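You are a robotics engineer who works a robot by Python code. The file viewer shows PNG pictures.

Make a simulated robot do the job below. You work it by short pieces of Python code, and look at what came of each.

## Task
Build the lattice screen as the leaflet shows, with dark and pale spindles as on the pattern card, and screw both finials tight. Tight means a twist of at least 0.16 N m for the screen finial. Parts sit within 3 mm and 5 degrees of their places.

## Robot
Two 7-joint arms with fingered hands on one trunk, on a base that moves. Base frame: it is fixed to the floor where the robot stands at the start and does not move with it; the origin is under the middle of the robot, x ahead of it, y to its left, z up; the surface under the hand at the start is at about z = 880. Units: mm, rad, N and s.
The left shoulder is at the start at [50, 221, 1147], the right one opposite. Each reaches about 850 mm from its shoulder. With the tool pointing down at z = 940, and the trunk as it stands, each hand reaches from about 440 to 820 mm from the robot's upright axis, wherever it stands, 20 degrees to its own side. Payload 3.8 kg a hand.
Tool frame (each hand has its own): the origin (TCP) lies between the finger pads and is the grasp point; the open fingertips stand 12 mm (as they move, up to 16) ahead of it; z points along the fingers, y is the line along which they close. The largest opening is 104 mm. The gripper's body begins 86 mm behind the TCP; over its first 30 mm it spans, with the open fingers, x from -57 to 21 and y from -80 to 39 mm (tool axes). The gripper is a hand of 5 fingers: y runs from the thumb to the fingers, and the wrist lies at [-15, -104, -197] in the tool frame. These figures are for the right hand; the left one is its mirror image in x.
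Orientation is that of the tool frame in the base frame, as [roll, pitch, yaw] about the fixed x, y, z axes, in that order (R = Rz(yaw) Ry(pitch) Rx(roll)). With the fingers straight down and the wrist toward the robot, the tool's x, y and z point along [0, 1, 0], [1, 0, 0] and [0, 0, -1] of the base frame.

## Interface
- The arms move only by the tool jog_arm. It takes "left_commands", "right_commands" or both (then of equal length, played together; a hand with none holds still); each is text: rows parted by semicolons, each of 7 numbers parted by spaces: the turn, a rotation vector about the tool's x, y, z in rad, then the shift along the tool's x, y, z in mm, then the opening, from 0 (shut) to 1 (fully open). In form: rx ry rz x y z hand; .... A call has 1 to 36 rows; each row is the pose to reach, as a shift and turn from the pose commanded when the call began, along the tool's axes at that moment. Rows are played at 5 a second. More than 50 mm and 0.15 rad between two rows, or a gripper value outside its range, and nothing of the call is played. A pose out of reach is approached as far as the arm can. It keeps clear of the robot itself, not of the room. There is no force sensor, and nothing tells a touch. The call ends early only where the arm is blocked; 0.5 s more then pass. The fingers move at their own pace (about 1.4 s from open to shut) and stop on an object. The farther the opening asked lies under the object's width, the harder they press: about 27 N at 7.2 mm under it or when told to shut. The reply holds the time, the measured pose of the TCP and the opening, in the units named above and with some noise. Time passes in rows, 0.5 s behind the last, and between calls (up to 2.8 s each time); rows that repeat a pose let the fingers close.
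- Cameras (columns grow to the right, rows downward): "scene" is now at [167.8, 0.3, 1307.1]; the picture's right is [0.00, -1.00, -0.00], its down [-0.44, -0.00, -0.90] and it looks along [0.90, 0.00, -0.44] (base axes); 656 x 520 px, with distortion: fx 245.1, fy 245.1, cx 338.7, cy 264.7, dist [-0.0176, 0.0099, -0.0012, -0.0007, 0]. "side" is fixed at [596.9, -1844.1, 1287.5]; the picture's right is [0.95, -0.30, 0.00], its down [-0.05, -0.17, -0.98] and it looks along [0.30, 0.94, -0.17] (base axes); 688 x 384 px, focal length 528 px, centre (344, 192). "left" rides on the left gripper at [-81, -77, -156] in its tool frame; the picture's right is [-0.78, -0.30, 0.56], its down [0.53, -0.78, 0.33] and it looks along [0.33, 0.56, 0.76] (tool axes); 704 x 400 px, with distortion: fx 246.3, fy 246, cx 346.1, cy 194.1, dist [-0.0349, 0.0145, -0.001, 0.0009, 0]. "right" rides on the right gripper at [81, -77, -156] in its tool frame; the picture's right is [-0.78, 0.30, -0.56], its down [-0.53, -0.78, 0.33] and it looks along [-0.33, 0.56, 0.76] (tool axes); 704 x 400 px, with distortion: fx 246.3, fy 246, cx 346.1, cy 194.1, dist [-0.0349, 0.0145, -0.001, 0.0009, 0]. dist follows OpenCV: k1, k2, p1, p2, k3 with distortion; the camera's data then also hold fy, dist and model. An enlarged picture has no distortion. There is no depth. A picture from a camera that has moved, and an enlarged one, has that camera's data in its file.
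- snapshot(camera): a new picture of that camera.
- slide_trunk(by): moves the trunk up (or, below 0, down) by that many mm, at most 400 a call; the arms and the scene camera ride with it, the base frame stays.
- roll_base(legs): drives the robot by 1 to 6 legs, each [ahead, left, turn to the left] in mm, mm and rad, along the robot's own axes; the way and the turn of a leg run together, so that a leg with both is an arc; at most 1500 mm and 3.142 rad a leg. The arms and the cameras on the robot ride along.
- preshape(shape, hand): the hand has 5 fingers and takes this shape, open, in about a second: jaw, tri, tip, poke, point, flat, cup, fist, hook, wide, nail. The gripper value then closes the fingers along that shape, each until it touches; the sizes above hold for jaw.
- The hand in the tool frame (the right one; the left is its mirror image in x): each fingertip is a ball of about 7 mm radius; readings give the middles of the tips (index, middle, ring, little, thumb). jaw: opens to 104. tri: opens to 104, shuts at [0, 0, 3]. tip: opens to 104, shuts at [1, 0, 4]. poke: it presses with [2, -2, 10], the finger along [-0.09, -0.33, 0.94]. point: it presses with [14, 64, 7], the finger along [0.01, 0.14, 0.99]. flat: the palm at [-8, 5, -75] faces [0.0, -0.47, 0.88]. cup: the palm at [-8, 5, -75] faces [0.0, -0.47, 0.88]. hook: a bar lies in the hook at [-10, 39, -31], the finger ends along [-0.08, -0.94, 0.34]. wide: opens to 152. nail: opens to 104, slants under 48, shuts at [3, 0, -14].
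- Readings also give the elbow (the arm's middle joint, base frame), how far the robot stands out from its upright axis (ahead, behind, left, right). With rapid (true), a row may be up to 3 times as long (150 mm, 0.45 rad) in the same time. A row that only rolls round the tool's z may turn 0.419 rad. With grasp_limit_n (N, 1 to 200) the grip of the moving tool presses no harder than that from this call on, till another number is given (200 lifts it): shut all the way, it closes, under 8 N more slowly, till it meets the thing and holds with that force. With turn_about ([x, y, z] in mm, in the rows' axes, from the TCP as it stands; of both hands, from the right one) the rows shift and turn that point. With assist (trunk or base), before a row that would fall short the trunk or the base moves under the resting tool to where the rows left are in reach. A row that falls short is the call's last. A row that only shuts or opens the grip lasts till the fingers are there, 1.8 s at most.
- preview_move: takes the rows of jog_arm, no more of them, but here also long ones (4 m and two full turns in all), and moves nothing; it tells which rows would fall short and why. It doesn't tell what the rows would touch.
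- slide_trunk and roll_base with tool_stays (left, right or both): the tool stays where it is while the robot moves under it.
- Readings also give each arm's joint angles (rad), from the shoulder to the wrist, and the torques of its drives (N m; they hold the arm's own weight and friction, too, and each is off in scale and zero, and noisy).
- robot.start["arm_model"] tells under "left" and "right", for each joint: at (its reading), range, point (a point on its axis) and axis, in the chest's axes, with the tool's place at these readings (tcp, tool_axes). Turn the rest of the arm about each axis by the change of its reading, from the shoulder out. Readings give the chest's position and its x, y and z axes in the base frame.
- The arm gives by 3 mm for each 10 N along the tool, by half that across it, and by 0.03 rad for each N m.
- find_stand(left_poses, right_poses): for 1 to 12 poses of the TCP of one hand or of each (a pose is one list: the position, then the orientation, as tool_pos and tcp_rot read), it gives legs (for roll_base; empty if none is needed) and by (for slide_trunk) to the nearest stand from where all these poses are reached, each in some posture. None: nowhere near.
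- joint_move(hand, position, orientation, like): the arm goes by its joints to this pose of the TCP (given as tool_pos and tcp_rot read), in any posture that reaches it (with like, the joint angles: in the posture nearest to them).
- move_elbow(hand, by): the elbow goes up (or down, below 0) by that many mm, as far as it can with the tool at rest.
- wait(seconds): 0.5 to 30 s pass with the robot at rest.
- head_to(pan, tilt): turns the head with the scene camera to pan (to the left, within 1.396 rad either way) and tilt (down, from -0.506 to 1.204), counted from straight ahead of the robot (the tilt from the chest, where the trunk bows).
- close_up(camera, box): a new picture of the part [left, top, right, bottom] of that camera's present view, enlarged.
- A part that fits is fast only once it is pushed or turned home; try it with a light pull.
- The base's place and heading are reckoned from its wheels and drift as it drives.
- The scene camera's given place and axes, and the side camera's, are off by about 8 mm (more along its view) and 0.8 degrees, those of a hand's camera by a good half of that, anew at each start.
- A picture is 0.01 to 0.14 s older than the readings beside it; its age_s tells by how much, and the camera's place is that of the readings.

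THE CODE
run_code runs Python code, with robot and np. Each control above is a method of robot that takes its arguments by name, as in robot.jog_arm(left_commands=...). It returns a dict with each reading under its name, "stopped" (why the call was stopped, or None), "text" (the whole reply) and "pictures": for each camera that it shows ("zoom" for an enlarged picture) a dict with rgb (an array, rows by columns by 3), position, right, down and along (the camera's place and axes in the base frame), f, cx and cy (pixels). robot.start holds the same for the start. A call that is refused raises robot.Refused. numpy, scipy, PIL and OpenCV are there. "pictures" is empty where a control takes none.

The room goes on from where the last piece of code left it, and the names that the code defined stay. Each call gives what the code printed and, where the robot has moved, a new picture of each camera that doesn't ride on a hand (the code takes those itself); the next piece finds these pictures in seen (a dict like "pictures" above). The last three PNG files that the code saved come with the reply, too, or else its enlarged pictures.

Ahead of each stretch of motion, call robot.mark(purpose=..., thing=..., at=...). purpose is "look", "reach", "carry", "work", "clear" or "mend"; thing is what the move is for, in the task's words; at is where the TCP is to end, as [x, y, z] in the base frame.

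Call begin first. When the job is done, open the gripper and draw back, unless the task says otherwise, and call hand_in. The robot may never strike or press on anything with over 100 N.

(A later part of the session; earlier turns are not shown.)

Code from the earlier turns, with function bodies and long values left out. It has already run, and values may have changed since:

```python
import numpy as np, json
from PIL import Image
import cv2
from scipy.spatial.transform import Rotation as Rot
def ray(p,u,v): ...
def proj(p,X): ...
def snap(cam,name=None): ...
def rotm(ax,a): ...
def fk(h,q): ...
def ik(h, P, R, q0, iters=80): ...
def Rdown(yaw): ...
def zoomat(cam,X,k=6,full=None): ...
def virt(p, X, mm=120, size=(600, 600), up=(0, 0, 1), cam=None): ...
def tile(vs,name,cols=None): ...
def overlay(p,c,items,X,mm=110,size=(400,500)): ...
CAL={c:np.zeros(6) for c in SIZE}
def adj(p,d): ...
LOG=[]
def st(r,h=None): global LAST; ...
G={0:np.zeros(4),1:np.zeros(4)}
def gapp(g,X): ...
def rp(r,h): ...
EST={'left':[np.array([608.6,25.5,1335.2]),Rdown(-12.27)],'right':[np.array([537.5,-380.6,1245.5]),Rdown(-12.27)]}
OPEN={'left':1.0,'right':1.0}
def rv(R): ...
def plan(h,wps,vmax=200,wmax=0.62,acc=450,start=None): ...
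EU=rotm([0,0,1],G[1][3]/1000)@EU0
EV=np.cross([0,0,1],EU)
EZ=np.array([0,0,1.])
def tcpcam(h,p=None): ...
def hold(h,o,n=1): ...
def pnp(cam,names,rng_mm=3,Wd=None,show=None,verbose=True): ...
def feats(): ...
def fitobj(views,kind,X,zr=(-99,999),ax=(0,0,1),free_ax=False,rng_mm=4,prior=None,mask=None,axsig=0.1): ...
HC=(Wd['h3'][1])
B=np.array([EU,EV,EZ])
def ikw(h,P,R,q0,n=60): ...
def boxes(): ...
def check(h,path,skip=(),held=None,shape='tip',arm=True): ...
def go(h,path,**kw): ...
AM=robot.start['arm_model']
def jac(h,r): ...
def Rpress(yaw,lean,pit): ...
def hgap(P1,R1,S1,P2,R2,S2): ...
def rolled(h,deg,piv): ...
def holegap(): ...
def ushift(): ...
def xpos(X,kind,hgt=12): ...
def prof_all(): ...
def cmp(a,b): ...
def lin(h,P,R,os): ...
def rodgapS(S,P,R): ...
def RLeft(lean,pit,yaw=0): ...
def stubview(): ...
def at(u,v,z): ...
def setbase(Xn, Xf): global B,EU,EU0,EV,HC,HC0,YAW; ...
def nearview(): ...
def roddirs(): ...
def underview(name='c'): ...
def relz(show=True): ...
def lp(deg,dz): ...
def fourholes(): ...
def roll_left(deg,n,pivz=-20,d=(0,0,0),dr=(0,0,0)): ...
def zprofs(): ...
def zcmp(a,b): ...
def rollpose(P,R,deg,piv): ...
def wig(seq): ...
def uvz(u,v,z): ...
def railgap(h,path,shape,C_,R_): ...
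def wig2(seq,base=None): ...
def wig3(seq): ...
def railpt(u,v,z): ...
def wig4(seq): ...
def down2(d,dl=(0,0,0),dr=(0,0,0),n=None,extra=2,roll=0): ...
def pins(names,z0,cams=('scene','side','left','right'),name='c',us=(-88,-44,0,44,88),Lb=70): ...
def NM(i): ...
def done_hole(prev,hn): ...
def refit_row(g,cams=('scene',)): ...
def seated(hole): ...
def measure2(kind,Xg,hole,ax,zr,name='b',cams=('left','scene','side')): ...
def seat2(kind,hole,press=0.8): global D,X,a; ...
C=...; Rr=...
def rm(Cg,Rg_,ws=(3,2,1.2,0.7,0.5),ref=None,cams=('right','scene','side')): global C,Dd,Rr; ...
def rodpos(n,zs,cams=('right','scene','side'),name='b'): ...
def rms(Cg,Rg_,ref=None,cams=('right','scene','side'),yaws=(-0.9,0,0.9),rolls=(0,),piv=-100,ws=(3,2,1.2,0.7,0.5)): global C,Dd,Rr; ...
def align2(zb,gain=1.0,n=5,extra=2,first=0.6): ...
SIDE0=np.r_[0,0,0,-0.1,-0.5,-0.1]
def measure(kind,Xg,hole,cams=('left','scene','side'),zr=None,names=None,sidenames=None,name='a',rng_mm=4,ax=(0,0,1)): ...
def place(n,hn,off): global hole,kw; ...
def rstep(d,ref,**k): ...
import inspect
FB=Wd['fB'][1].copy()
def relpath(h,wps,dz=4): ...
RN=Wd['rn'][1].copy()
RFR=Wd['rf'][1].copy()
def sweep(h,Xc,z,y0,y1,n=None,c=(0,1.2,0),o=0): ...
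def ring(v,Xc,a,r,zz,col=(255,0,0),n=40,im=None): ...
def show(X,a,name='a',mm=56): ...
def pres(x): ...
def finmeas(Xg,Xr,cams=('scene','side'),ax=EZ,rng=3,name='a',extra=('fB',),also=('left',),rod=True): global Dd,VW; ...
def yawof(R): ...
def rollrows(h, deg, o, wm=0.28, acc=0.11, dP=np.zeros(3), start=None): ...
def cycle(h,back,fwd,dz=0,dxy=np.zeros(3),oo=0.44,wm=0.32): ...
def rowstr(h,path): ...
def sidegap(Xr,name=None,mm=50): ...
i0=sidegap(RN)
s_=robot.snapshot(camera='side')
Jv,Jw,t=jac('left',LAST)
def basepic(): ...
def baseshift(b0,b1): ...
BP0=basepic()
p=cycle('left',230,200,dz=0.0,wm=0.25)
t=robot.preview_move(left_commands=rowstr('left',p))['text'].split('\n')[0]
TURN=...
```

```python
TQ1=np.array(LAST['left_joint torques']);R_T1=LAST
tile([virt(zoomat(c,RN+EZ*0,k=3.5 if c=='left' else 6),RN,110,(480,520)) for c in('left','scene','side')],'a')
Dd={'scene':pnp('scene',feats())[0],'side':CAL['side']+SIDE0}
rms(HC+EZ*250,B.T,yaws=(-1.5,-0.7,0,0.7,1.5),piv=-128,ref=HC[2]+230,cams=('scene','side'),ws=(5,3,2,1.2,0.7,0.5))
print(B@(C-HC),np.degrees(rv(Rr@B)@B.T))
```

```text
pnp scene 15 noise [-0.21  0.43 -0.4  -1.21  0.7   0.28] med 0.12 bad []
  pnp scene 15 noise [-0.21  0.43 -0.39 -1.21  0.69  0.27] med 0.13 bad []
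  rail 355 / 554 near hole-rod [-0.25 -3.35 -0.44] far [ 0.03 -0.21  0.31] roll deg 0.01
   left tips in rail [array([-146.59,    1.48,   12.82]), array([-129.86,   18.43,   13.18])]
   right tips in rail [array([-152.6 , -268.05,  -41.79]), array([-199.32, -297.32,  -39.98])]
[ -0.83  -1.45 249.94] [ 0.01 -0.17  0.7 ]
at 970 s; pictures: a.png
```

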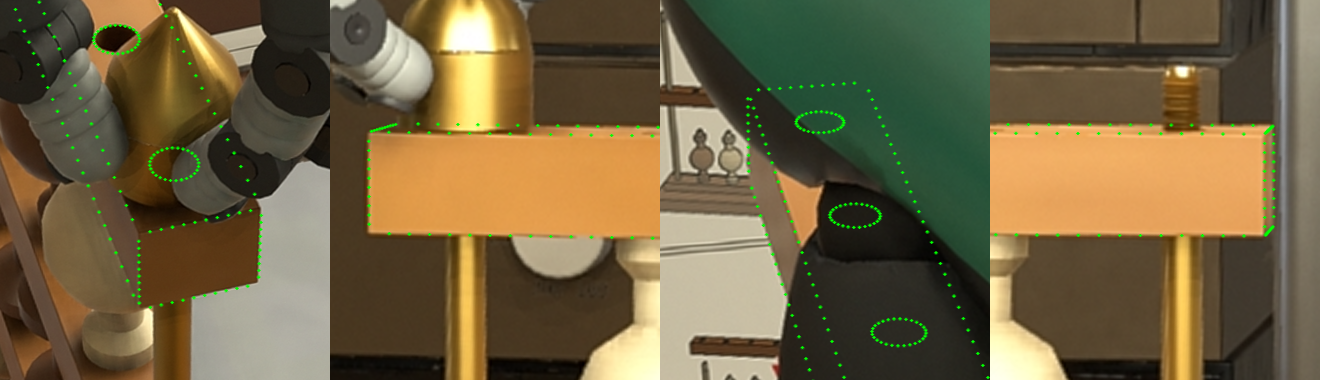

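```python
tile([virt(zoomat(c,RN+EZ*0,k=3.5 if c=='left' else 6),RN,110,(480,520)) for c in('left','scene','side')],'a')
print(LAST['left_fingertips'],LAST['left_grip_width'])
print(len(LOG))
# gravity model: torque_i = sum_j  z . (a_i x (m_j (p_j - p_i) + R_j c_j))
def chain(h,r):
    m=AM[h];q=np.array(r[h+'_joint angles'])-np.array(m['at']);pts=np.array(m['point'],float);ax=np.array(m['axis'],float);Rs=[];Rc=np.eye(3)
    for i in range(7):
        Rm=Rot.from_rotvec(ax[i]/np.linalg.norm(ax[i])*q[i]).as_matrix();Rc=Rm@Rc;Rs.append(Rc)
        for j in range(i+1,7): pts[j]=pts[i]+Rm@(pts[j]-pts[i]);ax[j]=Rm@ax[j]
    A=np.array(r['chest axes']).T;return ax@A.T,[A@R_ for R_ in Rs]
def greg(h,r,i):
    ax,Rs=chain(h,r);w=np.cross(EZ,ax[i]);return np.r_[np.concatenate([w@Rs[j] for j in range(i,7)]),1]
LL=[l for l in LOG if 'left_joint torques' in l and 'chest axes' in l]
GM={}
for i in range(7):
    A_=np.array([greg('left',l,i) for l in LL]);y=np.array([l['left_joint torques'][i] for l in LL]);w=np.ones(len(y))
    for it in range(20):
        c=np.linalg.lstsq(np.vstack([A_*w[:,None],np.eye(A_.shape[1])*0.01]),np.r_[y*w,np.zeros(A_.shape[1])],rcond=None)[0];e=y-A_@c;s_=1.5*np.median(np.abs(e));w=1/np.sqrt(1+(e/s_/1.5)**2)
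    GM[i]=(c,s_);print(i,round(s_,3),e[-12:].round(2))
```

```text
[[-8.8, 11.6, 2.9], [8.1, 17.0, 4.3], [25.2, -4.8, -66.3], [37.2, -4.1, -71.1], [-6.5, -12.1, 2.2]] 19.3
224
0 0.425 [-0.22  0.06  0.28 -1.88 -0.27 -0.38  0.45 -0.67 -0.54  0.06  0.3   0.96]
1 0.521 [ 0.18  0.77  0.03 -1.39 -0.22 -0.83 -1.34 -0.17 -0.95 -1.66 -1.37  0.85]
2 0.178 [ 0.03  0.02  0.42 -0.58 -0.81 -0.1  -0.3  -0.39 -0.63  0.36 -0.02  0.59]
3 0.289 [-0.13 -0.7   0.02  0.27  0.04 -0.57  0.01 -0.28  0.43  0.57  0.07 -2.69]
4 0.064 [ 0.01 -0.43 -0.03  0.22  0.03 -0.35  0.02 -0.5   0.06  0.3   0.16 -1.41]
5 0.101 [ 0.12 -0.11 -0.06  0.13  0.08 -0.07 -0.29  0.1   0.07  0.24  0.15  1.17]
6 0.046 [-0.02 -0.05 -0.02 -0.1  -0.02 -0.09  0.01 -0.08 -0.04  0.   -0.07 -0.44]
at 970 s; pictures: a.png
```

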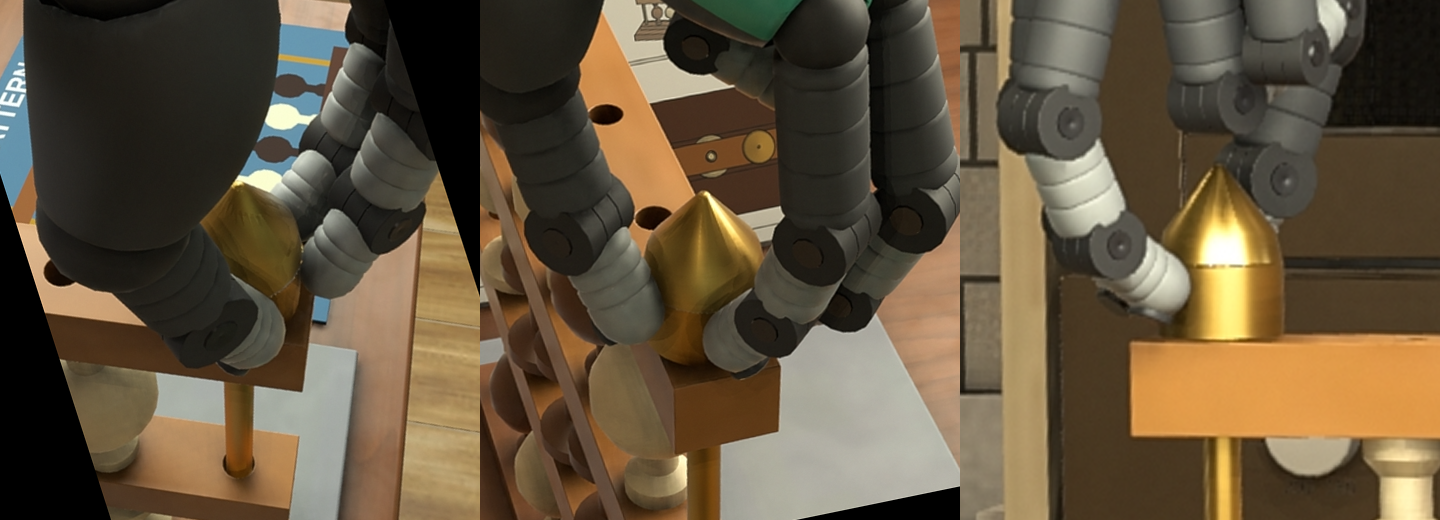

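```python
def wrench(r,Xa,T0=None,sig=None):
    h='left';Jv,Jw,t=jac(h,r);T=np.array(r['left_joint torques'])
    e=T-(np.array([greg(h,r,i)@GM[i][0] for i in range(7)]) if T0 is None else T0);sg=np.array([0.5,0.6,0.3,0.35,0.12,0.12,0.045]) if sig is None else sig
    Jp=Jv+np.cross(Jw,(Xa-t)/1000);A_=np.c_[Jp,Jw]/sg[:,None];Pr=np.diag([.03,.03,.03,1/0.08,1/0.08,0.3])
    A2=np.vstack([A_,Pr]);x=np.linalg.lstsq(A2,np.r_[e/sg,np.zeros(6)],rcond=None)[0];cov=np.linalg.inv(A2.T@A2)
    print('  hand on finial: F uvz',(B@x[:3]).round(1),'twist cw',round(-x[5],3),'+-',round(np.sqrt(cov[5,5]),3),'resid',((e/sg)-A_@x).round(1));return x
P,R=rp(LAST,'left');Xa=np.r_[RN[:2],P[2]]-EV*3.3+np.array([1.2,0.4,0]);print(R.T@(Xa-P))
wrench(LAST,Xa)
for l in LL[-9:-1]: wrench(l,np.array(l['left_tool_pos']))
```

```text
[ 7.58 -0.88 -0.01]
  hand on finial: F uvz [ 8.9 -2.5  0.8] twist cw 0.172 +- 0.07 resid [-0.  -1.3  0.2 -0.9 -0.1 -0.4  0.1]
  hand on finial: F uvz [-0.2  0.3 -3.4] twist cw 0.064 +- 0.072 resid [-1.1 -1.4  0.4 -1.  -0.4 -0.5 -0.1]
  hand on finial: F uvz [ 0.8 -0.9 -1.9] twist cw 0.033 +- 0.071 resid [ 0.8  0.2 -0.5 -0.1  0.2  0.3 -0. ]
  hand on finial: F uvz [ 1.2  0.1 -0.8] twist cw 0.086 +- 0.068 resid [-0.3 -1.9  0.7 -1.  -0.5 -0.5  0.1]
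  hand on finial: F uvz [-0.9  0.6 -0.2] twist cw 0.061 +- 0.068 resid [ 1.2 -2.  -0.5 -0.7 -0.4 -0.3  0.1]
  hand on finial: F uvz [ 1.5 -0.2 -1.8] twist cw 0.041 +- 0.068 resid [-0.2 -0.8  0.6  0.1 -0.5 -0.2  0.1]
  hand on finial: F uvz [-1.2 -0.8 -2. ] twist cw 0.038 +- 0.068 resid [ 0.7 -0.3 -0.5  0.1 -0.   0.   0. ]
  hand on finial: F uvz [-1.4 -1.8  0.1] twist cw -0.007 +- 0.068 resid [ 0.2 -0.9  0.3  0.2 -0.5 -0.2  0.1]
  hand on finial: F uvz [-0.5 -1.3 -0.1] twist cw 0.068 +- 0.068 resid [ 0.7 -1.1 -0.5 -0.6 -0.1 -0.2  0. ]
at 970 s; pictures: none, as the robot has not moved
```

```python
P,R=EST['left'];sh=-EV*3.3-EU*0.3
p=[(P+sh*0.5,R,0.46)]+[(P+sh,R_,0.46) for _,R_,o in rollrows('left',-30,0.46,wm=0.14,acc=0.1)];p+=[p[-1]]
robot.mark(purpose='work',thing='finial',at=[float(x) for x in p[-1][0]])
r=go('left',p);print(r['left_fingertips'])
RN1=RN+sh
X,a=finmeas(RN1-EZ*12.8,RN1,rng=0)
def fin_in_hand(X):
    full=snap('left');z=zoomat('left',X+EZ*12,k=5,full=full);c=adj(z,CAL['left']);P,R=tcpcam('left',full)
    Xh,_,inf=fitobj([(z,c)],'fin',X,rng_mm=4,zr=(2,40),prior=lambda x:np.array([(x[2]-X[2])*3]));Xh,_,inf=fitobj([(z,c)],'fin',Xh,rng_mm=0,zr=(2,40),prior=lambda x:np.array([(x[2]-X[2])*3]))
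    print('  hand view',inf['inl'],inf['n'],'finial in tool',R.T@(Xh-P));tile([overlay(z,c,[('fin',Xh,EZ)],Xh+EZ*12,80,(480,480))],'b');return R.T@(Xh-P)
fin_in_hand(X);baseshift(BP0,basepic())
```

```text
t=972.2 stopped=None
 left: pos [514.3, -163.8, 1184.9] rot [3.139, 0.001, -0.347] w 47.5 q [1.738, 0.405, -1.377, 1.588, 2.0, -1.239, -0.508] elbow [488.3, 239.8, 1300.8]
  rows 7 meas-est [ 3.44  0.38 -0.18] [-2.1   1.82  2.07] tips [-9.2, 29.8, 3.5] [-0.1, -32.3, 2.6]
[[-9.2, 29.8, 3.5], [7.3, 30.6, 4.2], [24.4, -6.4, -55.0], [36.9, -8.2, -62.3], [-0.1, -32.3, 2.6]]
  fin 123 205 bottom-rodtop u,v,z [ -0.12   0.26 -11.64] tilt u,v [-0.82  0.16]
  fin in tool [-0.27 -0.22 13.8 ] axis [ -1.79  -0.01 -99.98] vis-est [ 2.01 -0.01 -0.74] [0.6  3.31 2.56]
  hand view 87 108 finial in tool [ 0.5  -0.85 13.92]
  base near end shift mm 3.0 0.3 0.95
at 972 s; pictures: scene, side, a.png, b.png
```

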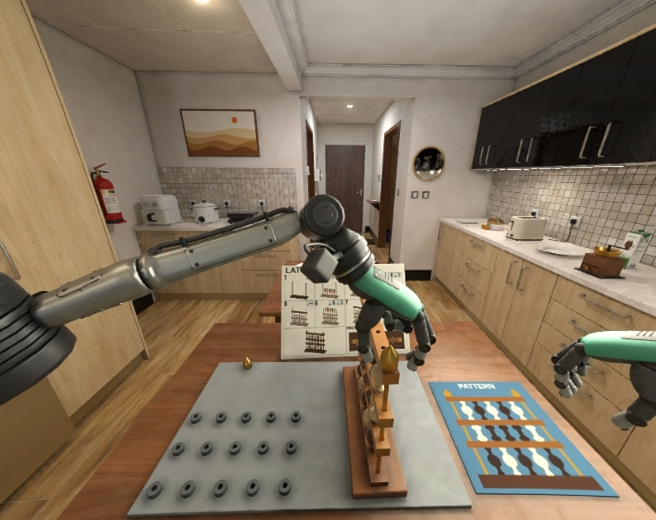

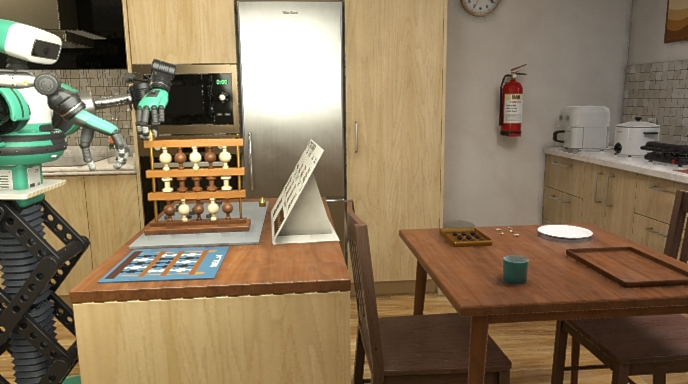

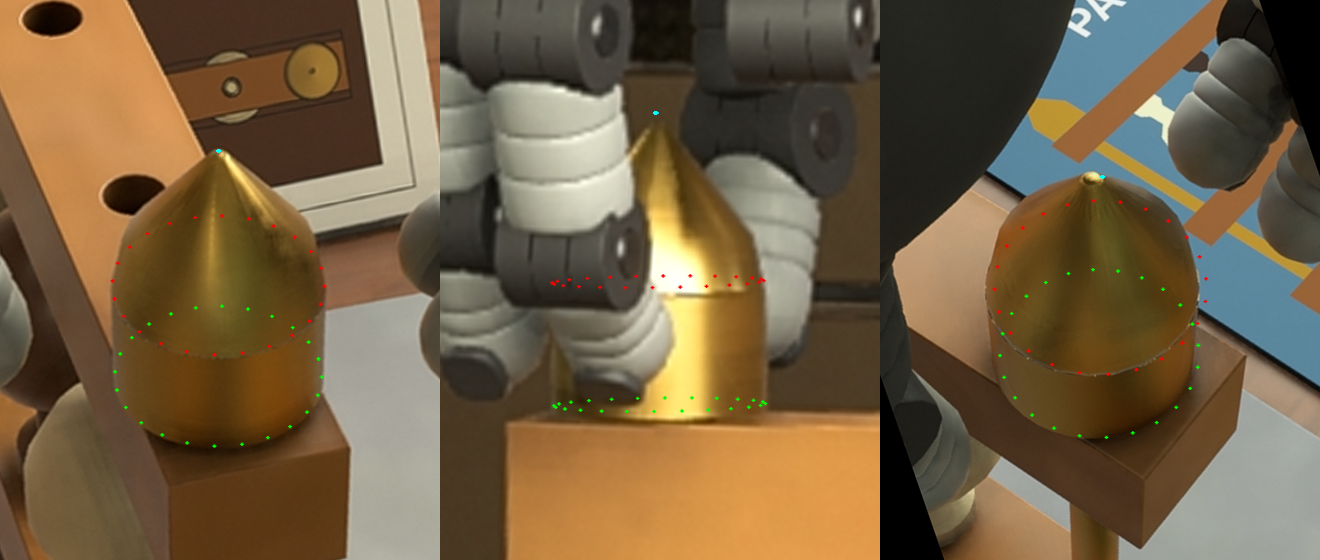

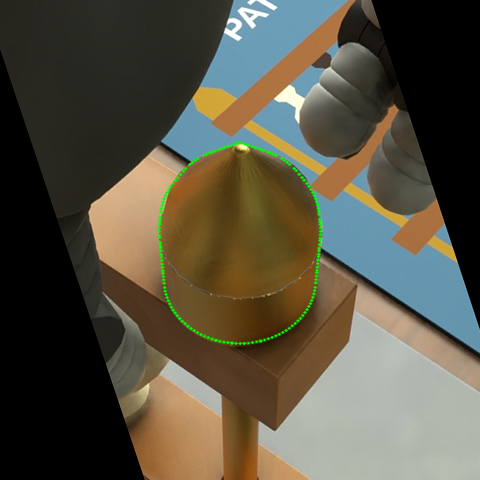

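```python
def readT(n=3):
    Ts=[LAST['left_joint torques']];tips=[LAST['left_fingertips']]
    for i in range(n-1):
        r=robot.wait(seconds=0.5);Ts.append(r['left_joint torques']);tips.append(r['left_fingertips'])
    Ts=np.array(Ts);print('  T',Ts.mean(0).round(3),'sd',Ts.std(0).round(3),'q7',Ts[:,6],'tips',np.mean(tips,0)[[0,1,4]].round(1).tolist());return Ts.mean(0)
def grav(r): return np.array([greg('left',r,i)@GM[i][0] for i in range(7)])
def twistrows(deg,c=12,n=4):
    P,R=EST['left'];pv=P+R@[0,c,0];out=[]
    for f in np.arange(1,n+1)/n:
        R2=R@rotm([0,0,1],np.radians(deg)*f);out.append((pv-R2@[0,c,0],R2,0.0))
    return out
r=go('left',hold('left',0.0,2),grasp_limit_n=20);TB=readT(2)-grav(LAST);print(TB)
r=go('left',twistrows(18));T1=readT(2);wrench(dict(LAST,**{'left_joint torques':T1}),np.array(LAST['left_tool_pos']),T0=grav(LAST)+TB)
fin_in_hand(np.r_[X[:2],RN[2]-12.6]);baseshift(BP0,basepic());tile([sidegap(RN1)],'a')
```

```text
t=974.1 stopped=None
 left: pos [513.4, -163.7, 1184.7] rot [-3.141, 0.001, -0.347] w 17.6 q [1.738, 0.405, -1.377, 1.588, 2.002, -1.239, -0.51] elbow [488.3, 239.8, 1300.8]
  rows 2 meas-est [ 2.54  0.48 -0.38] [0.9  0.74 2.07] tips [-9.3, 14.8, 4.1] [0.8, -16.9, 3.0]
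  T [16.53 -0.74  9.38 -0.17  0.57  1.32  0.03] sd [0.04 0.04 0.02 0.12 0.04 0.05 0.01] q7 [0.04 0.01] tips [[-9.3, 14.8, 4.1], [7.5, 16.8, 4.0], [0.8, -16.9, 3.0]]
[ 1.08 -0.98  0.93 -0.36  0.19  0.54  0.04]
t=975.9 stopped=None
 left: pos [516.7, -164.9, 1183.7] rot [3.138, 0.002, -0.659] w 17.5 q [1.686, 0.295, -1.316, 1.403, 2.094, -1.431, -0.857] elbow [490.0, 210.1, 1286.0]
  rows 4 meas-est [ 2.55  1.1  -1.38] [-1.61  3.78  4.23] tips [-9.1, 15.3, 4.3] [-5.5, -17.8, 3.3]
  T [16.82 -0.48  8.47  0.38  0.38  1.42 -0.23] sd [0.09 0.34 0.06 0.07 0.04 0.04 0.01] q7 [-0.22 -0.24] tips [[-9.1, 15.3, 4.3], [9.0, 15.3, 3.2], [-5.0, -17.2, 3.3]]
  hand on finial: F uvz [ 2.  -1.2 -1.7] twist cw 0.189 +- 0.071 resid [ 0.1  0.6 -0.   0.8 -0.1  0.2  0. ]
  hand view 68 90 finial in tool [-0.67  1.35 15.15]
  base near end shift mm 3.0 0.0 0.94
  band line z 3.96 rail edge z -12.58 diff 16.54
at 976 s; pictures: scene, side, b.png, a.png
```

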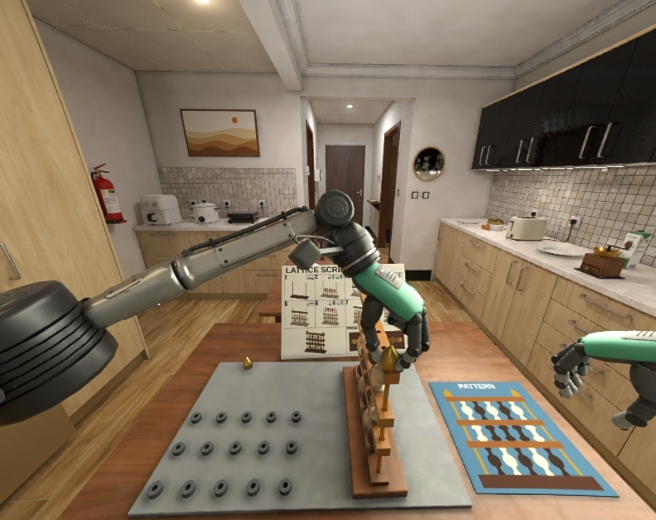

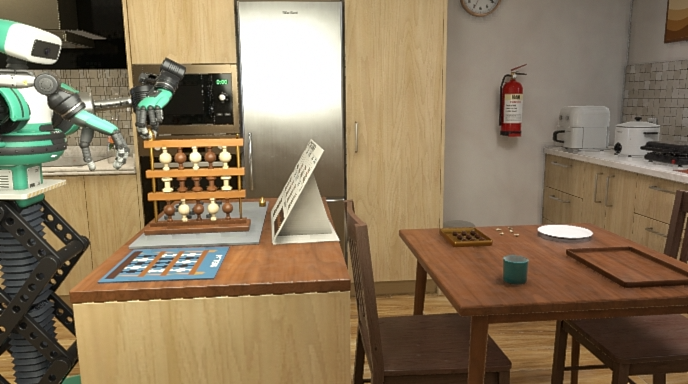

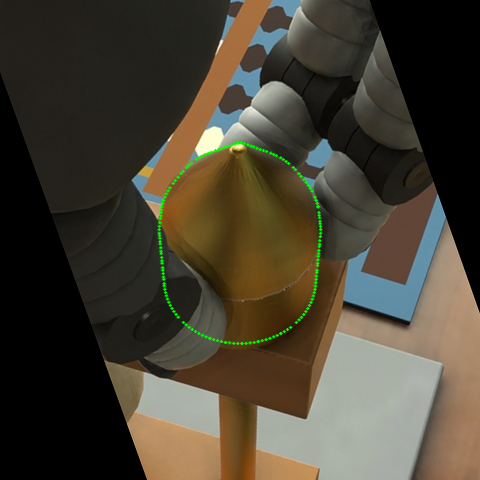

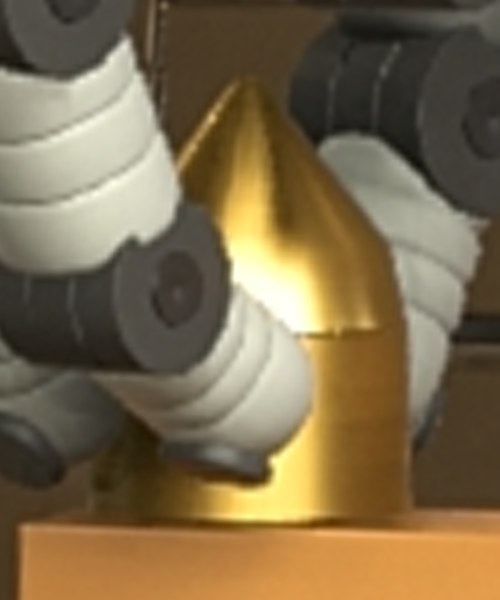

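```python
r=go('left',twistrows(12,c=5,n=3));T1=readT(2);wrench(dict(LAST,**{'left_joint torques':T1}),np.array(LAST['left_tool_pos']),T0=grav(LAST)+TB)
fin_in_hand(np.r_[X[:2],RN[2]-12.6]);baseshift(BP0,basepic());tile([sidegap(RN1)],'a')
```

```text
t=977.5 stopped=None
 left: pos [514.8, -166.1, 1185.3] rot [3.136, 0.006, -0.856] w 17.8 q [1.698, 0.218, -1.318, 1.279, 2.159, -1.553, -1.058] elbow [490.5, 184.4, 1291.6]
  rows 3 meas-est [-0.1   0.63  0.22] [ 0.93  8.15 16.68] tips [-9.1, 15.3, 4.3] [-4.3, -16.9, 2.9]
  T [16.91 -0.56  8.24  0.3   0.43  1.39 -0.39] sd [0.21 0.07 0.17 0.1  0.04 0.07 0.  ] q7 [-0.39 -0.39] tips [[-9.1, 15.3, 4.3], [9.0, 15.3, 3.2], [-3.6, -16.9, 3.0]]
  hand on finial: F uvz [ 3.  -1.6 -1.7] twist cw 0.345 +- 0.07 resid [-0.3  0.4  0.2  0.3 -0.1  0.1 -0. ]
  hand view 57 95 finial in tool [ 0.43  1.56 15.35]
  base near end shift mm 3.3 0.0 0.91
  band line z 2.12 rail edge z -12.41 diff 14.53
at 978 s; pictures: scene, side, b.png, a.png
```

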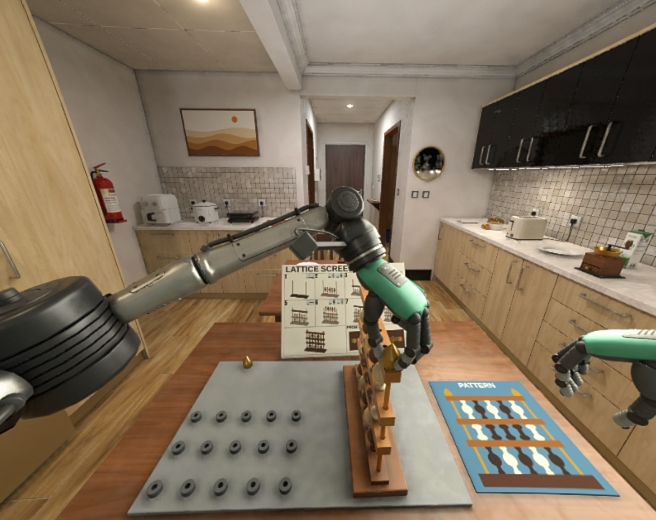

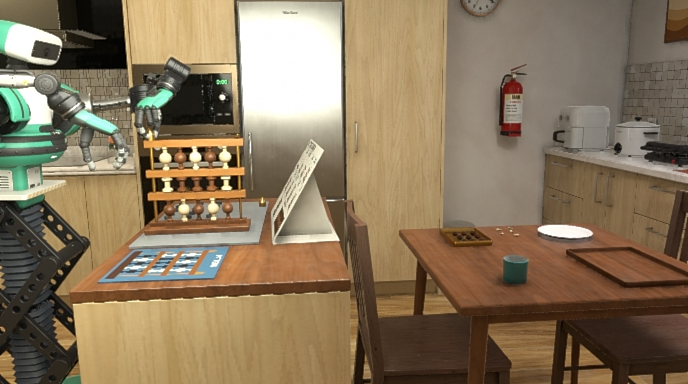

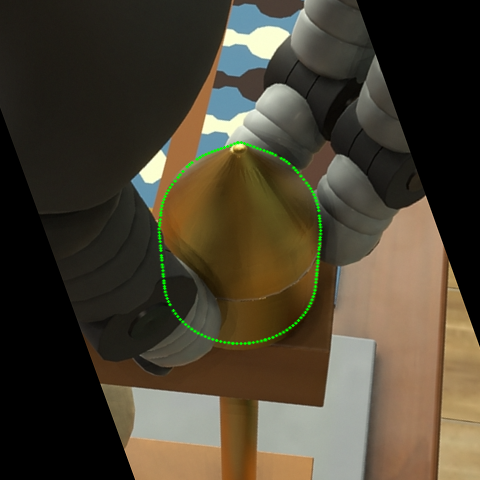

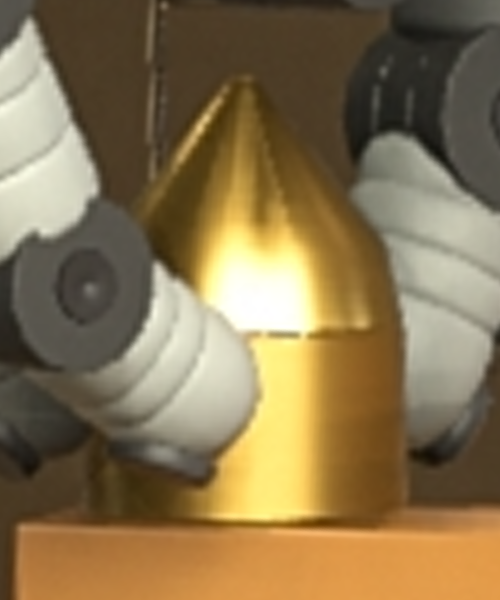

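```python
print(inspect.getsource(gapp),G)
Rb=rotm(EZ,-0.214);co=Rb.T@(np.array(LAST['chest position'])-[128.7,4.8,0]);Rco=Rb.T@np.array(LAST['chest axes']).T;print(co)
def yawrange(bx,by,hd,dz,X,h='left',z=1188):
    Rb=rotm(EZ,hd);pc=np.array([bx,by,dz])+Rb@co;RC=Rb@Rco;sh=pc+RC@fk(h,np.zeros(7))[2][1];P=np.r_[X[:2],z];y0=np.degrees(np.arctan2(*(P-sh)[[1,0]]));out=[]
    q0,e,m,_=ik(h,RC.T@(P-pc),RC.T@Rdown(y0),[1.83,0.44,-1.43,1.92,1.35,-1.29,0.89],80)
    if e>1: return None
    for s in(1,-1):
        q=q0;y=y0
        while True:
            q2,e,m,_=ik(h,RC.T@(P-pc),RC.T@Rdown(y+10*s),q,24)
            if e>1 or q2[3]<0.55 or abs(y-y0)>180: break
            q=q2;y+=10*s
        out.append(round(y))
    return out,out[0]-out[1],round(np.linalg.norm((P-sh)[:2]))
print('near',yawrange(128.7,4.8,-0.214,0,RN))
for bx,by,hd in((128,-150,-0.214),(128,-250,-0.214),(128,-350,-0.214),(128,-150,-0.5),(128,-250,-0.5),(128,-150,-0.8),(128,-250,-0.8),(170,-300,-0.214)):
    print(bx,by,hd,[yawrange(bx,by,hd,dz,RFR) for dz in(0,100)])
Image.fromarray(snap('left')['rgb']).save('a.png');Image.fromarray(snap('right')['rgb']).save('b.png')
```

```text
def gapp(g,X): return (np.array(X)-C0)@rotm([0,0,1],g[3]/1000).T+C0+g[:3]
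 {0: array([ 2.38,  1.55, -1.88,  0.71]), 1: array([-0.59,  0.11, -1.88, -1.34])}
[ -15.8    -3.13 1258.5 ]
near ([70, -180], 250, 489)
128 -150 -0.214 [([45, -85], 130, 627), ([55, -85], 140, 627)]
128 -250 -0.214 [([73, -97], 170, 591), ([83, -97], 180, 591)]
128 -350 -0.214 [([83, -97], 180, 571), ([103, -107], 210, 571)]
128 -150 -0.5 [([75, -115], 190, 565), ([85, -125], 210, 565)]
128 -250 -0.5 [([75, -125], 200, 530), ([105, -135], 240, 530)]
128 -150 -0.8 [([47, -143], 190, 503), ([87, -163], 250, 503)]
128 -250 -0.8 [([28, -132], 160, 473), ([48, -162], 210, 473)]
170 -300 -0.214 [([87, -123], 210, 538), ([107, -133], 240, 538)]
at 978 s; pictures: a.png, b.png
```

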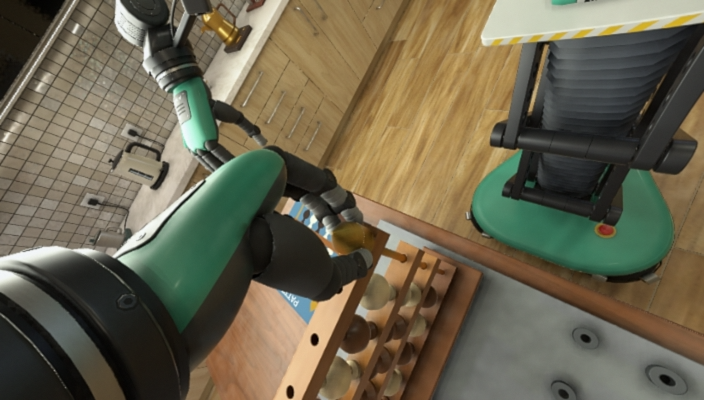

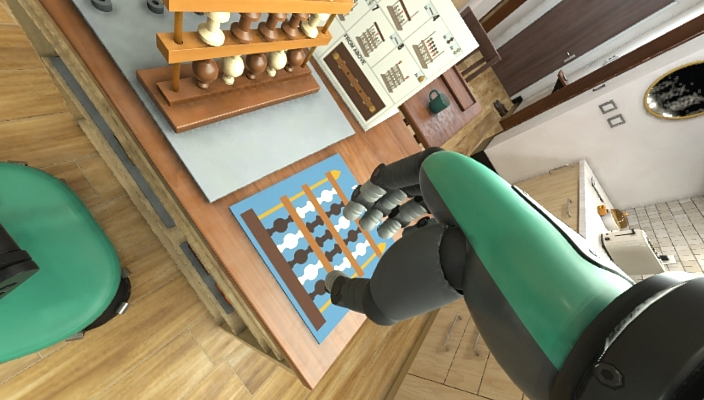

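```python
fl=snap('left');fr=snap('right');cl=adj(fl,CAL['left']);cr=adj(fr,CAL['right'])
def onz(c,u,v,z): o,d=ray(c,u,v);return o+d*(z-o[2])/d[2]
print('table edge R',[onz(cr,u,v,884).round() for u,v in((60,38),(170,190),(312,386))],'side edge',onz(cr,420,215,884).round())
print('table edge L',[onz(cl,u,v,884).round() for u,v in((355,195),(500,245),(700,335))])
print('island foot',[onz(cr,u,v,0).round() for u,v in((42,55),(170,240),(240,338))])
def topview(full,c,z):
    xs,ys=np.meshgrid(np.arange(700,-300,-2.),np.arange(500,-700,-2.),indexing='ij');Pw=np.stack([xs,ys,xs*0+z],-1).reshape(-1,3);q=proj(c,Pw).astype(np.float32);ok=((Pw-c['position'])@c['along'])>200
    q[~ok]=-10;im=cv2.remap(full['rgb'],q[:,0].reshape(xs.shape),q[:,1].reshape(xs.shape),cv2.INTER_CUBIC)
    for x in range(-200,700,100): cv2.line(im,(0,int((700-x)/2)),(600,int((700-x)/2)),(255,255,255),1);cv2.putText(im,str(x),(2,int((700-x)/2)-2),0,0.4,(0,0,255))
    cv2.circle(im,(int((500-4.8)/2),int((700-128.7)/2)),3,(255,0,0),-1)
    for rad in(300,350,400): cv2.circle(im,(int((500-4.8)/2),int((700-128.7)/2)),rad//2,(255,0,0),1)
    return im
tile([topview(fl,cl,60),topview(fr,cr,60),topview(fl,cl,170),topview(fr,cr,170)],'a',cols=2)
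```

```text
table edge R [array([466., -28., 884.]), array([ 419., -270.,  884.]), array([ 351., -615.,  884.])] side edge [ 786. -659.  884.]
table edge L [array([ 397., -402.,  884.]), array([447., -97., 884.]), array([500.,  89., 884.])]
island foot [array([678., 689.,   0.]), array([ 481., -206.,    0.]), array([ 374., -720.,    0.])]
at 978 s; pictures: a.png
```

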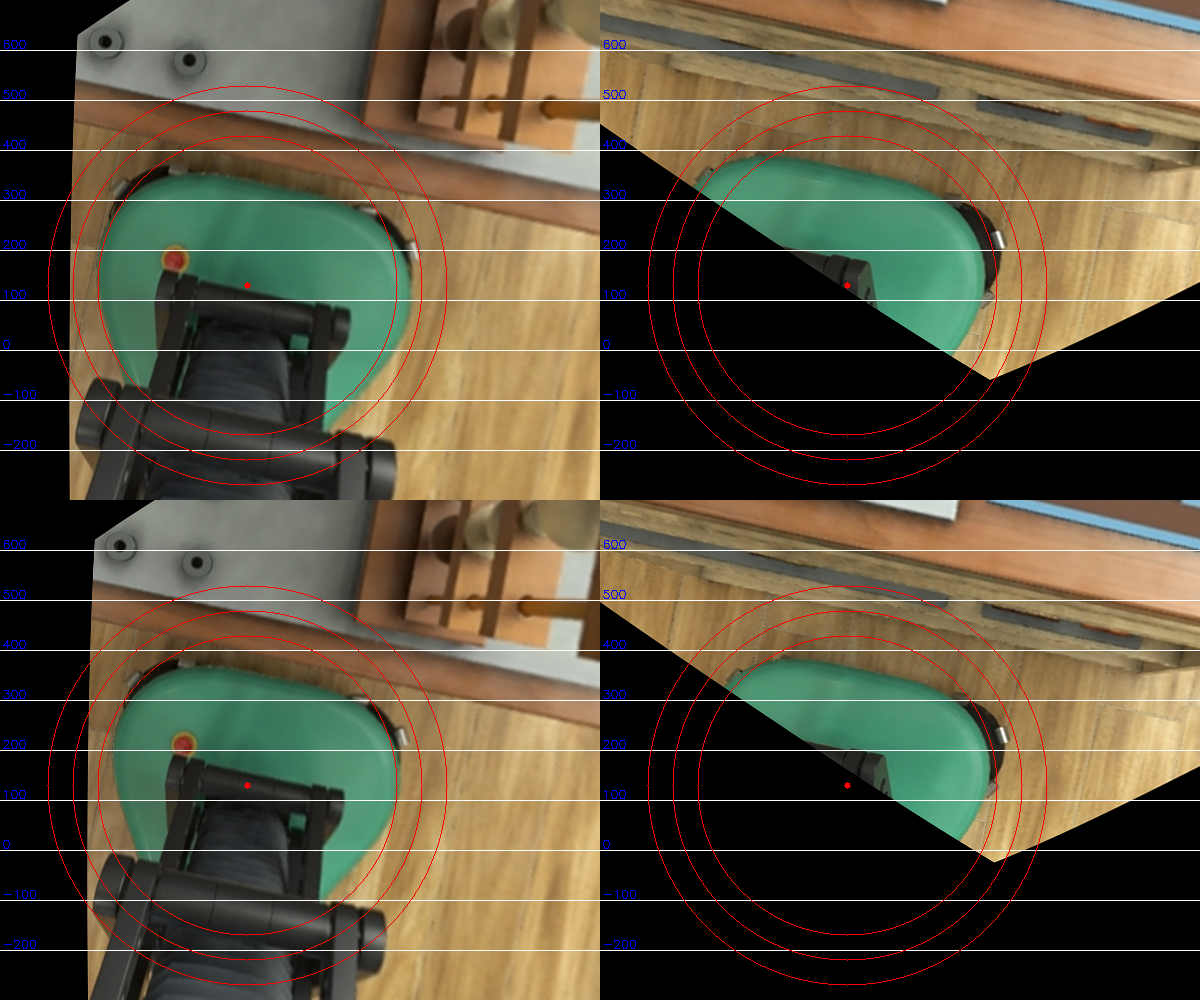

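```python
fs=snap('scene');cs=adj(fs,pnp('scene',feats())[0])
for u,v in((281,359),(409,357)): Xl=onz(cs,u,v,884);print('leaflet foot',Xl.round(),(B@(Xl-HC)).round())
RFB=Rdown(-18);P,R=EST['left'];OFFL=np.array(LAST['left_tool_pos'])-P
p=[(P,R,0.46)];o0=OPEN['left'];OPEN['left']=0.46
p+=plan('left',[dict(P=P+EZ*52,r=22,v=130),dict(P=uvz(-60,130,1240),R=Rdown(-100),r=90),dict(P=FB+[-25,0,130],R=Rdown(-25),r=50),dict(P=FB+[0,0,60]-RFB@[0,0.8,0],R=RFB,o=0.5)],vmax=230,wmax=0.7);OPEN['left']=o0
p+=[p[-1]];check('left',p,skip=('fA',));print(len(p),robot.preview_move(left_commands=rowstr('left',p+[(FB+EZ*14,RFB,0.42)]))['text'])
print(ikw('left',FB+EZ*14,RFB,[1.2,0.3,-1.5,0.8,1.35,-0.7,0]))
```

```text
pnp scene 15 noise [-0.24  0.28 -0.85 -1.07  0.6   0.44] med 0.12 bad []
leaflet foot [893.  10. 884.] [210. 243. -36.]
leaflet foot [ 811. -391.  884.] [ 208. -166.  -36.]
  clear [('rn', (0.5, 0, 10)), ('A1', (26.2, 0, 10)), ('fB', (26.9, 23, 0))] joint margin 0.35 ikerr 0.0 rows 24
  boxes {'set rail 2': (7.1, 0, 10)}
24 every row is in reach
left fingertips at the last pose, as now bent (base frame): [[892.0, 95.0, 899.0], [896.0, 113.0, 900.0], [883.0, 134.0, 968.0], [886.0, 146.0, 974.0], [862.0, 111.0, 900.0]]
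(array([ 1.22,  0.41, -1.13,  0.61,  1.09, -0.78,  0.08]), 0.0, 0.58, array([ 473.72,  245.88, 1160.7 ]))
at 978 s; pictures: scene, side, 7391_zoom.png, 7392_zoom.png, 7393_zoom.png
```

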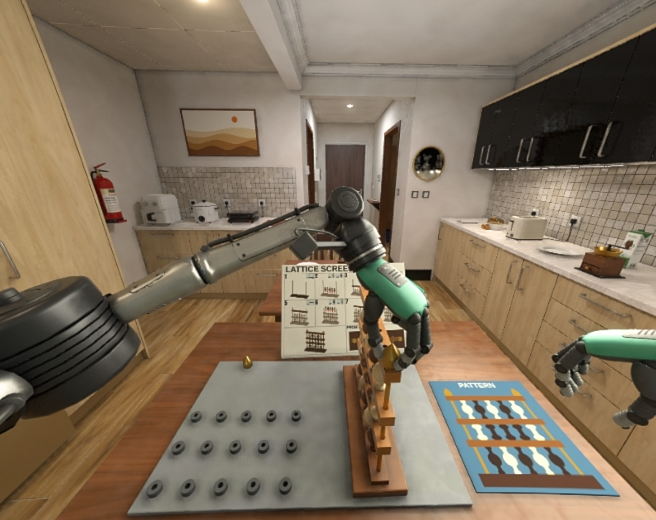

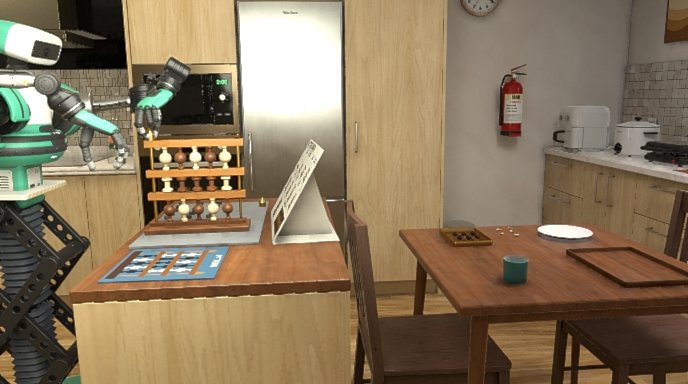

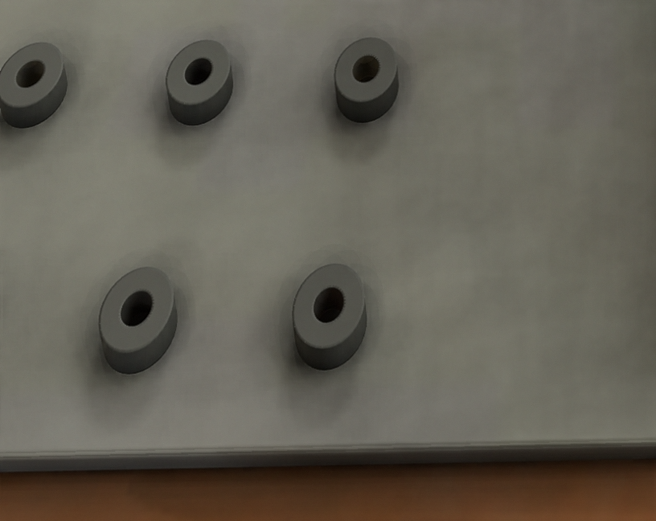

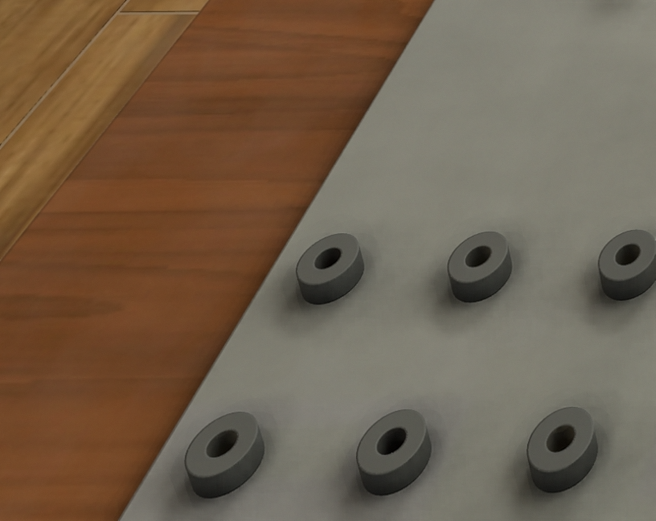

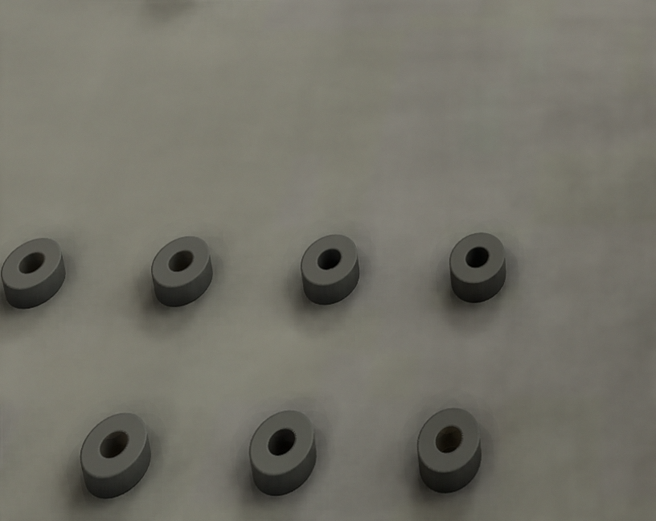

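```python
robot.mark(purpose='reach',thing='second finial',at=[float(x) for x in FB+EZ*14.5])
r=go('left',p);print(r['left_fingertips'],r['left_joint torques'])
if not r['stopped']:
    ds=pnp('scene',feats())[0];z=zoomat('scene',FB+EZ*18,k=6)
    Xs,_,inf=fitobj([(z,adj(z,ds))],'fin',FB,rng_mm=2,prior=lambda x:np.array([(x[2]-FB[2])*3]));print('scene',Xs-FB,inf['inl'],inf['n'])
    ft=fin_in_hand(FB);P,R=tcpcam('left');print('hand says',P+R@ft-FB,'cam tcp-est',P-EST['left'][0])
    Image.fromarray(snap('left')['rgb']).save('a.png');baseshift(BP0,basepic())
```

```text
t=984.1 stopped=None
 left: pos [878.7, 109.2, 949.2] rot [-3.134, 0.002, 1.257] w 50.7 q [1.44, 0.508, -1.609, 0.74, 1.442, -0.745, 0.197] elbow [483.1, 270.1, 1209.3]
  rows 24 meas-est [ 0.67  1.89 -0.5 ] [0.44 7.84 0.36] tips [-8.4, 32.5, 3.9] [-0.6, -33.2, 3.3]
[[-8.4, 32.5, 3.9], [8.8, 31.6, 3.1], [24.9, -6.8, -55.9], [36.0, -8.2, -62.3], [-0.6, -33.2, 3.3]] [20.02, 0.84, 5.48, 0.27, -0.09, 0.94, -0.04]
  pnp scene 15 noise [-0.21  0.27 -0.89 -1.06  0.58  0.48] med 0.12 bad []
scene [-0.39 -0.04 -0.01] 120 181
  hand view 84 105 finial in tool [-1.31  4.32 58.33]
hand says [ 1.62 -0.5  -0.  ] cam tcp-est [-0.84  1.87 -1.64]
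  base near end shift mm 3.3 0.0 0.93
at 984 s; pictures: scene, side, b.png, a.png
```

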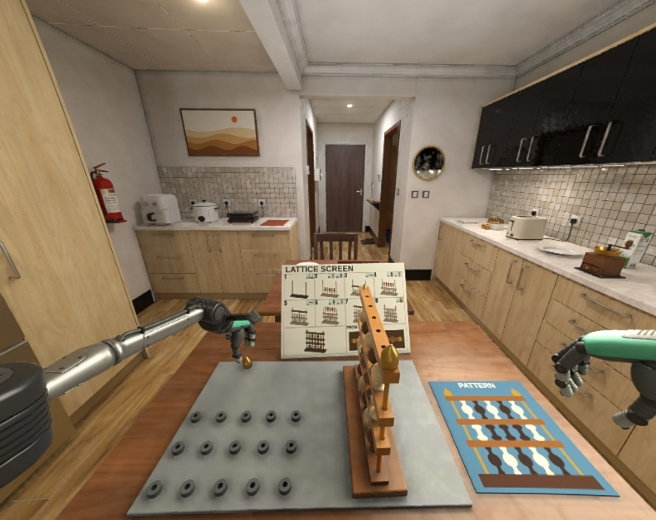

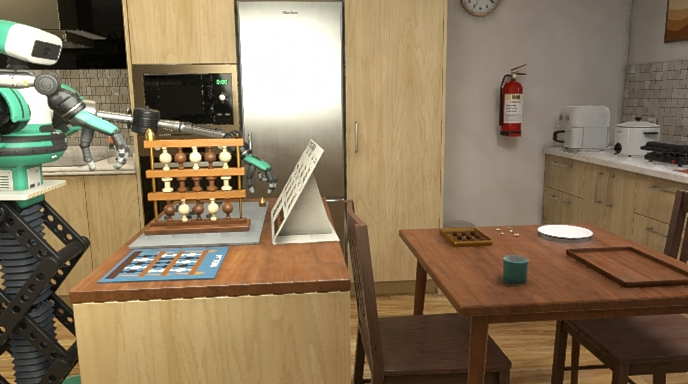

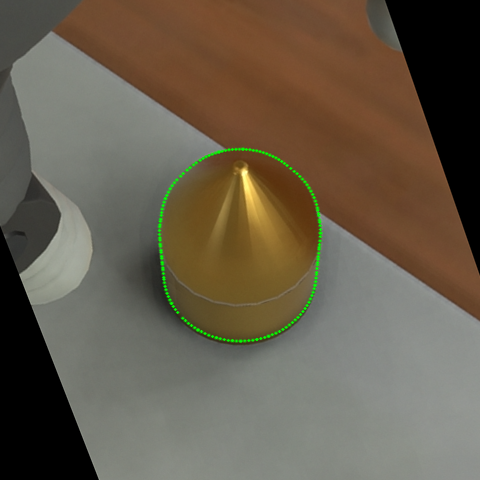

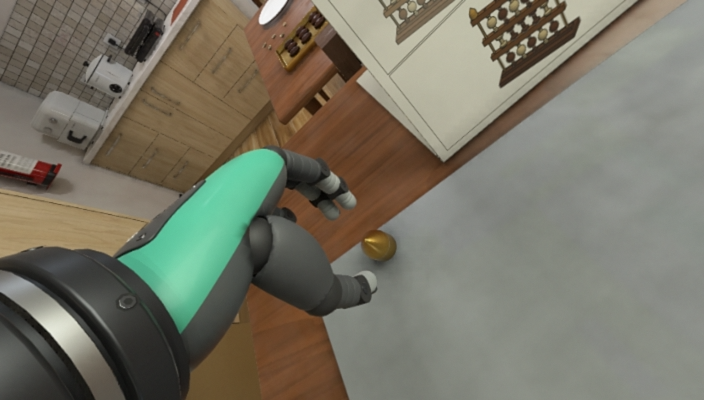

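```python
dP=R@(ft-[0,0.5,15.0]);print(dP);PG=EST['left'][0]+dP
p=plan('left',[dict(P=PG+EZ*22,o=0.46,r=10,v=90),dict(P=PG,o=0.42,v=60)]);p+=[p[-1]]
r=go('left',p);print(r['left_fingertips'])
ft=fin_in_hand(FB)
tile([virt(zoomat(c,FB+EZ*15,k=6),FB+EZ*15,90,(480,480)) for c in('scene','side')],'a')
```

```text
[  2.87  -2.45 -43.36]
t=985.6 stopped=None
 left: pos [881.6, 104.8, 905.9] rot [-3.138, -0.001, 1.255] w 44.0 q [1.354, 0.408, -1.566, 0.564, 1.47, -0.679, 0.093] elbow [484.5, 242.0, 1186.3]
  rows 5 meas-est [ 0.7  -0.05 -0.44] [ 2.06  3.11 -1.64] tips [-9.2, 28.4, 4.4] [-0.5, -30.7, 2.6]
[[-9.2, 28.4, 4.4], [8.9, 28.6, 4.4], [24.9, -6.8, -55.9], [37.0, -8.2, -61.4], [-0.5, -30.7, 2.6]]
  hand view 72 106 finial in tool [ 1.35  0.51 15.75]
at 986 s; pictures: scene, side, b.png, a.png
```

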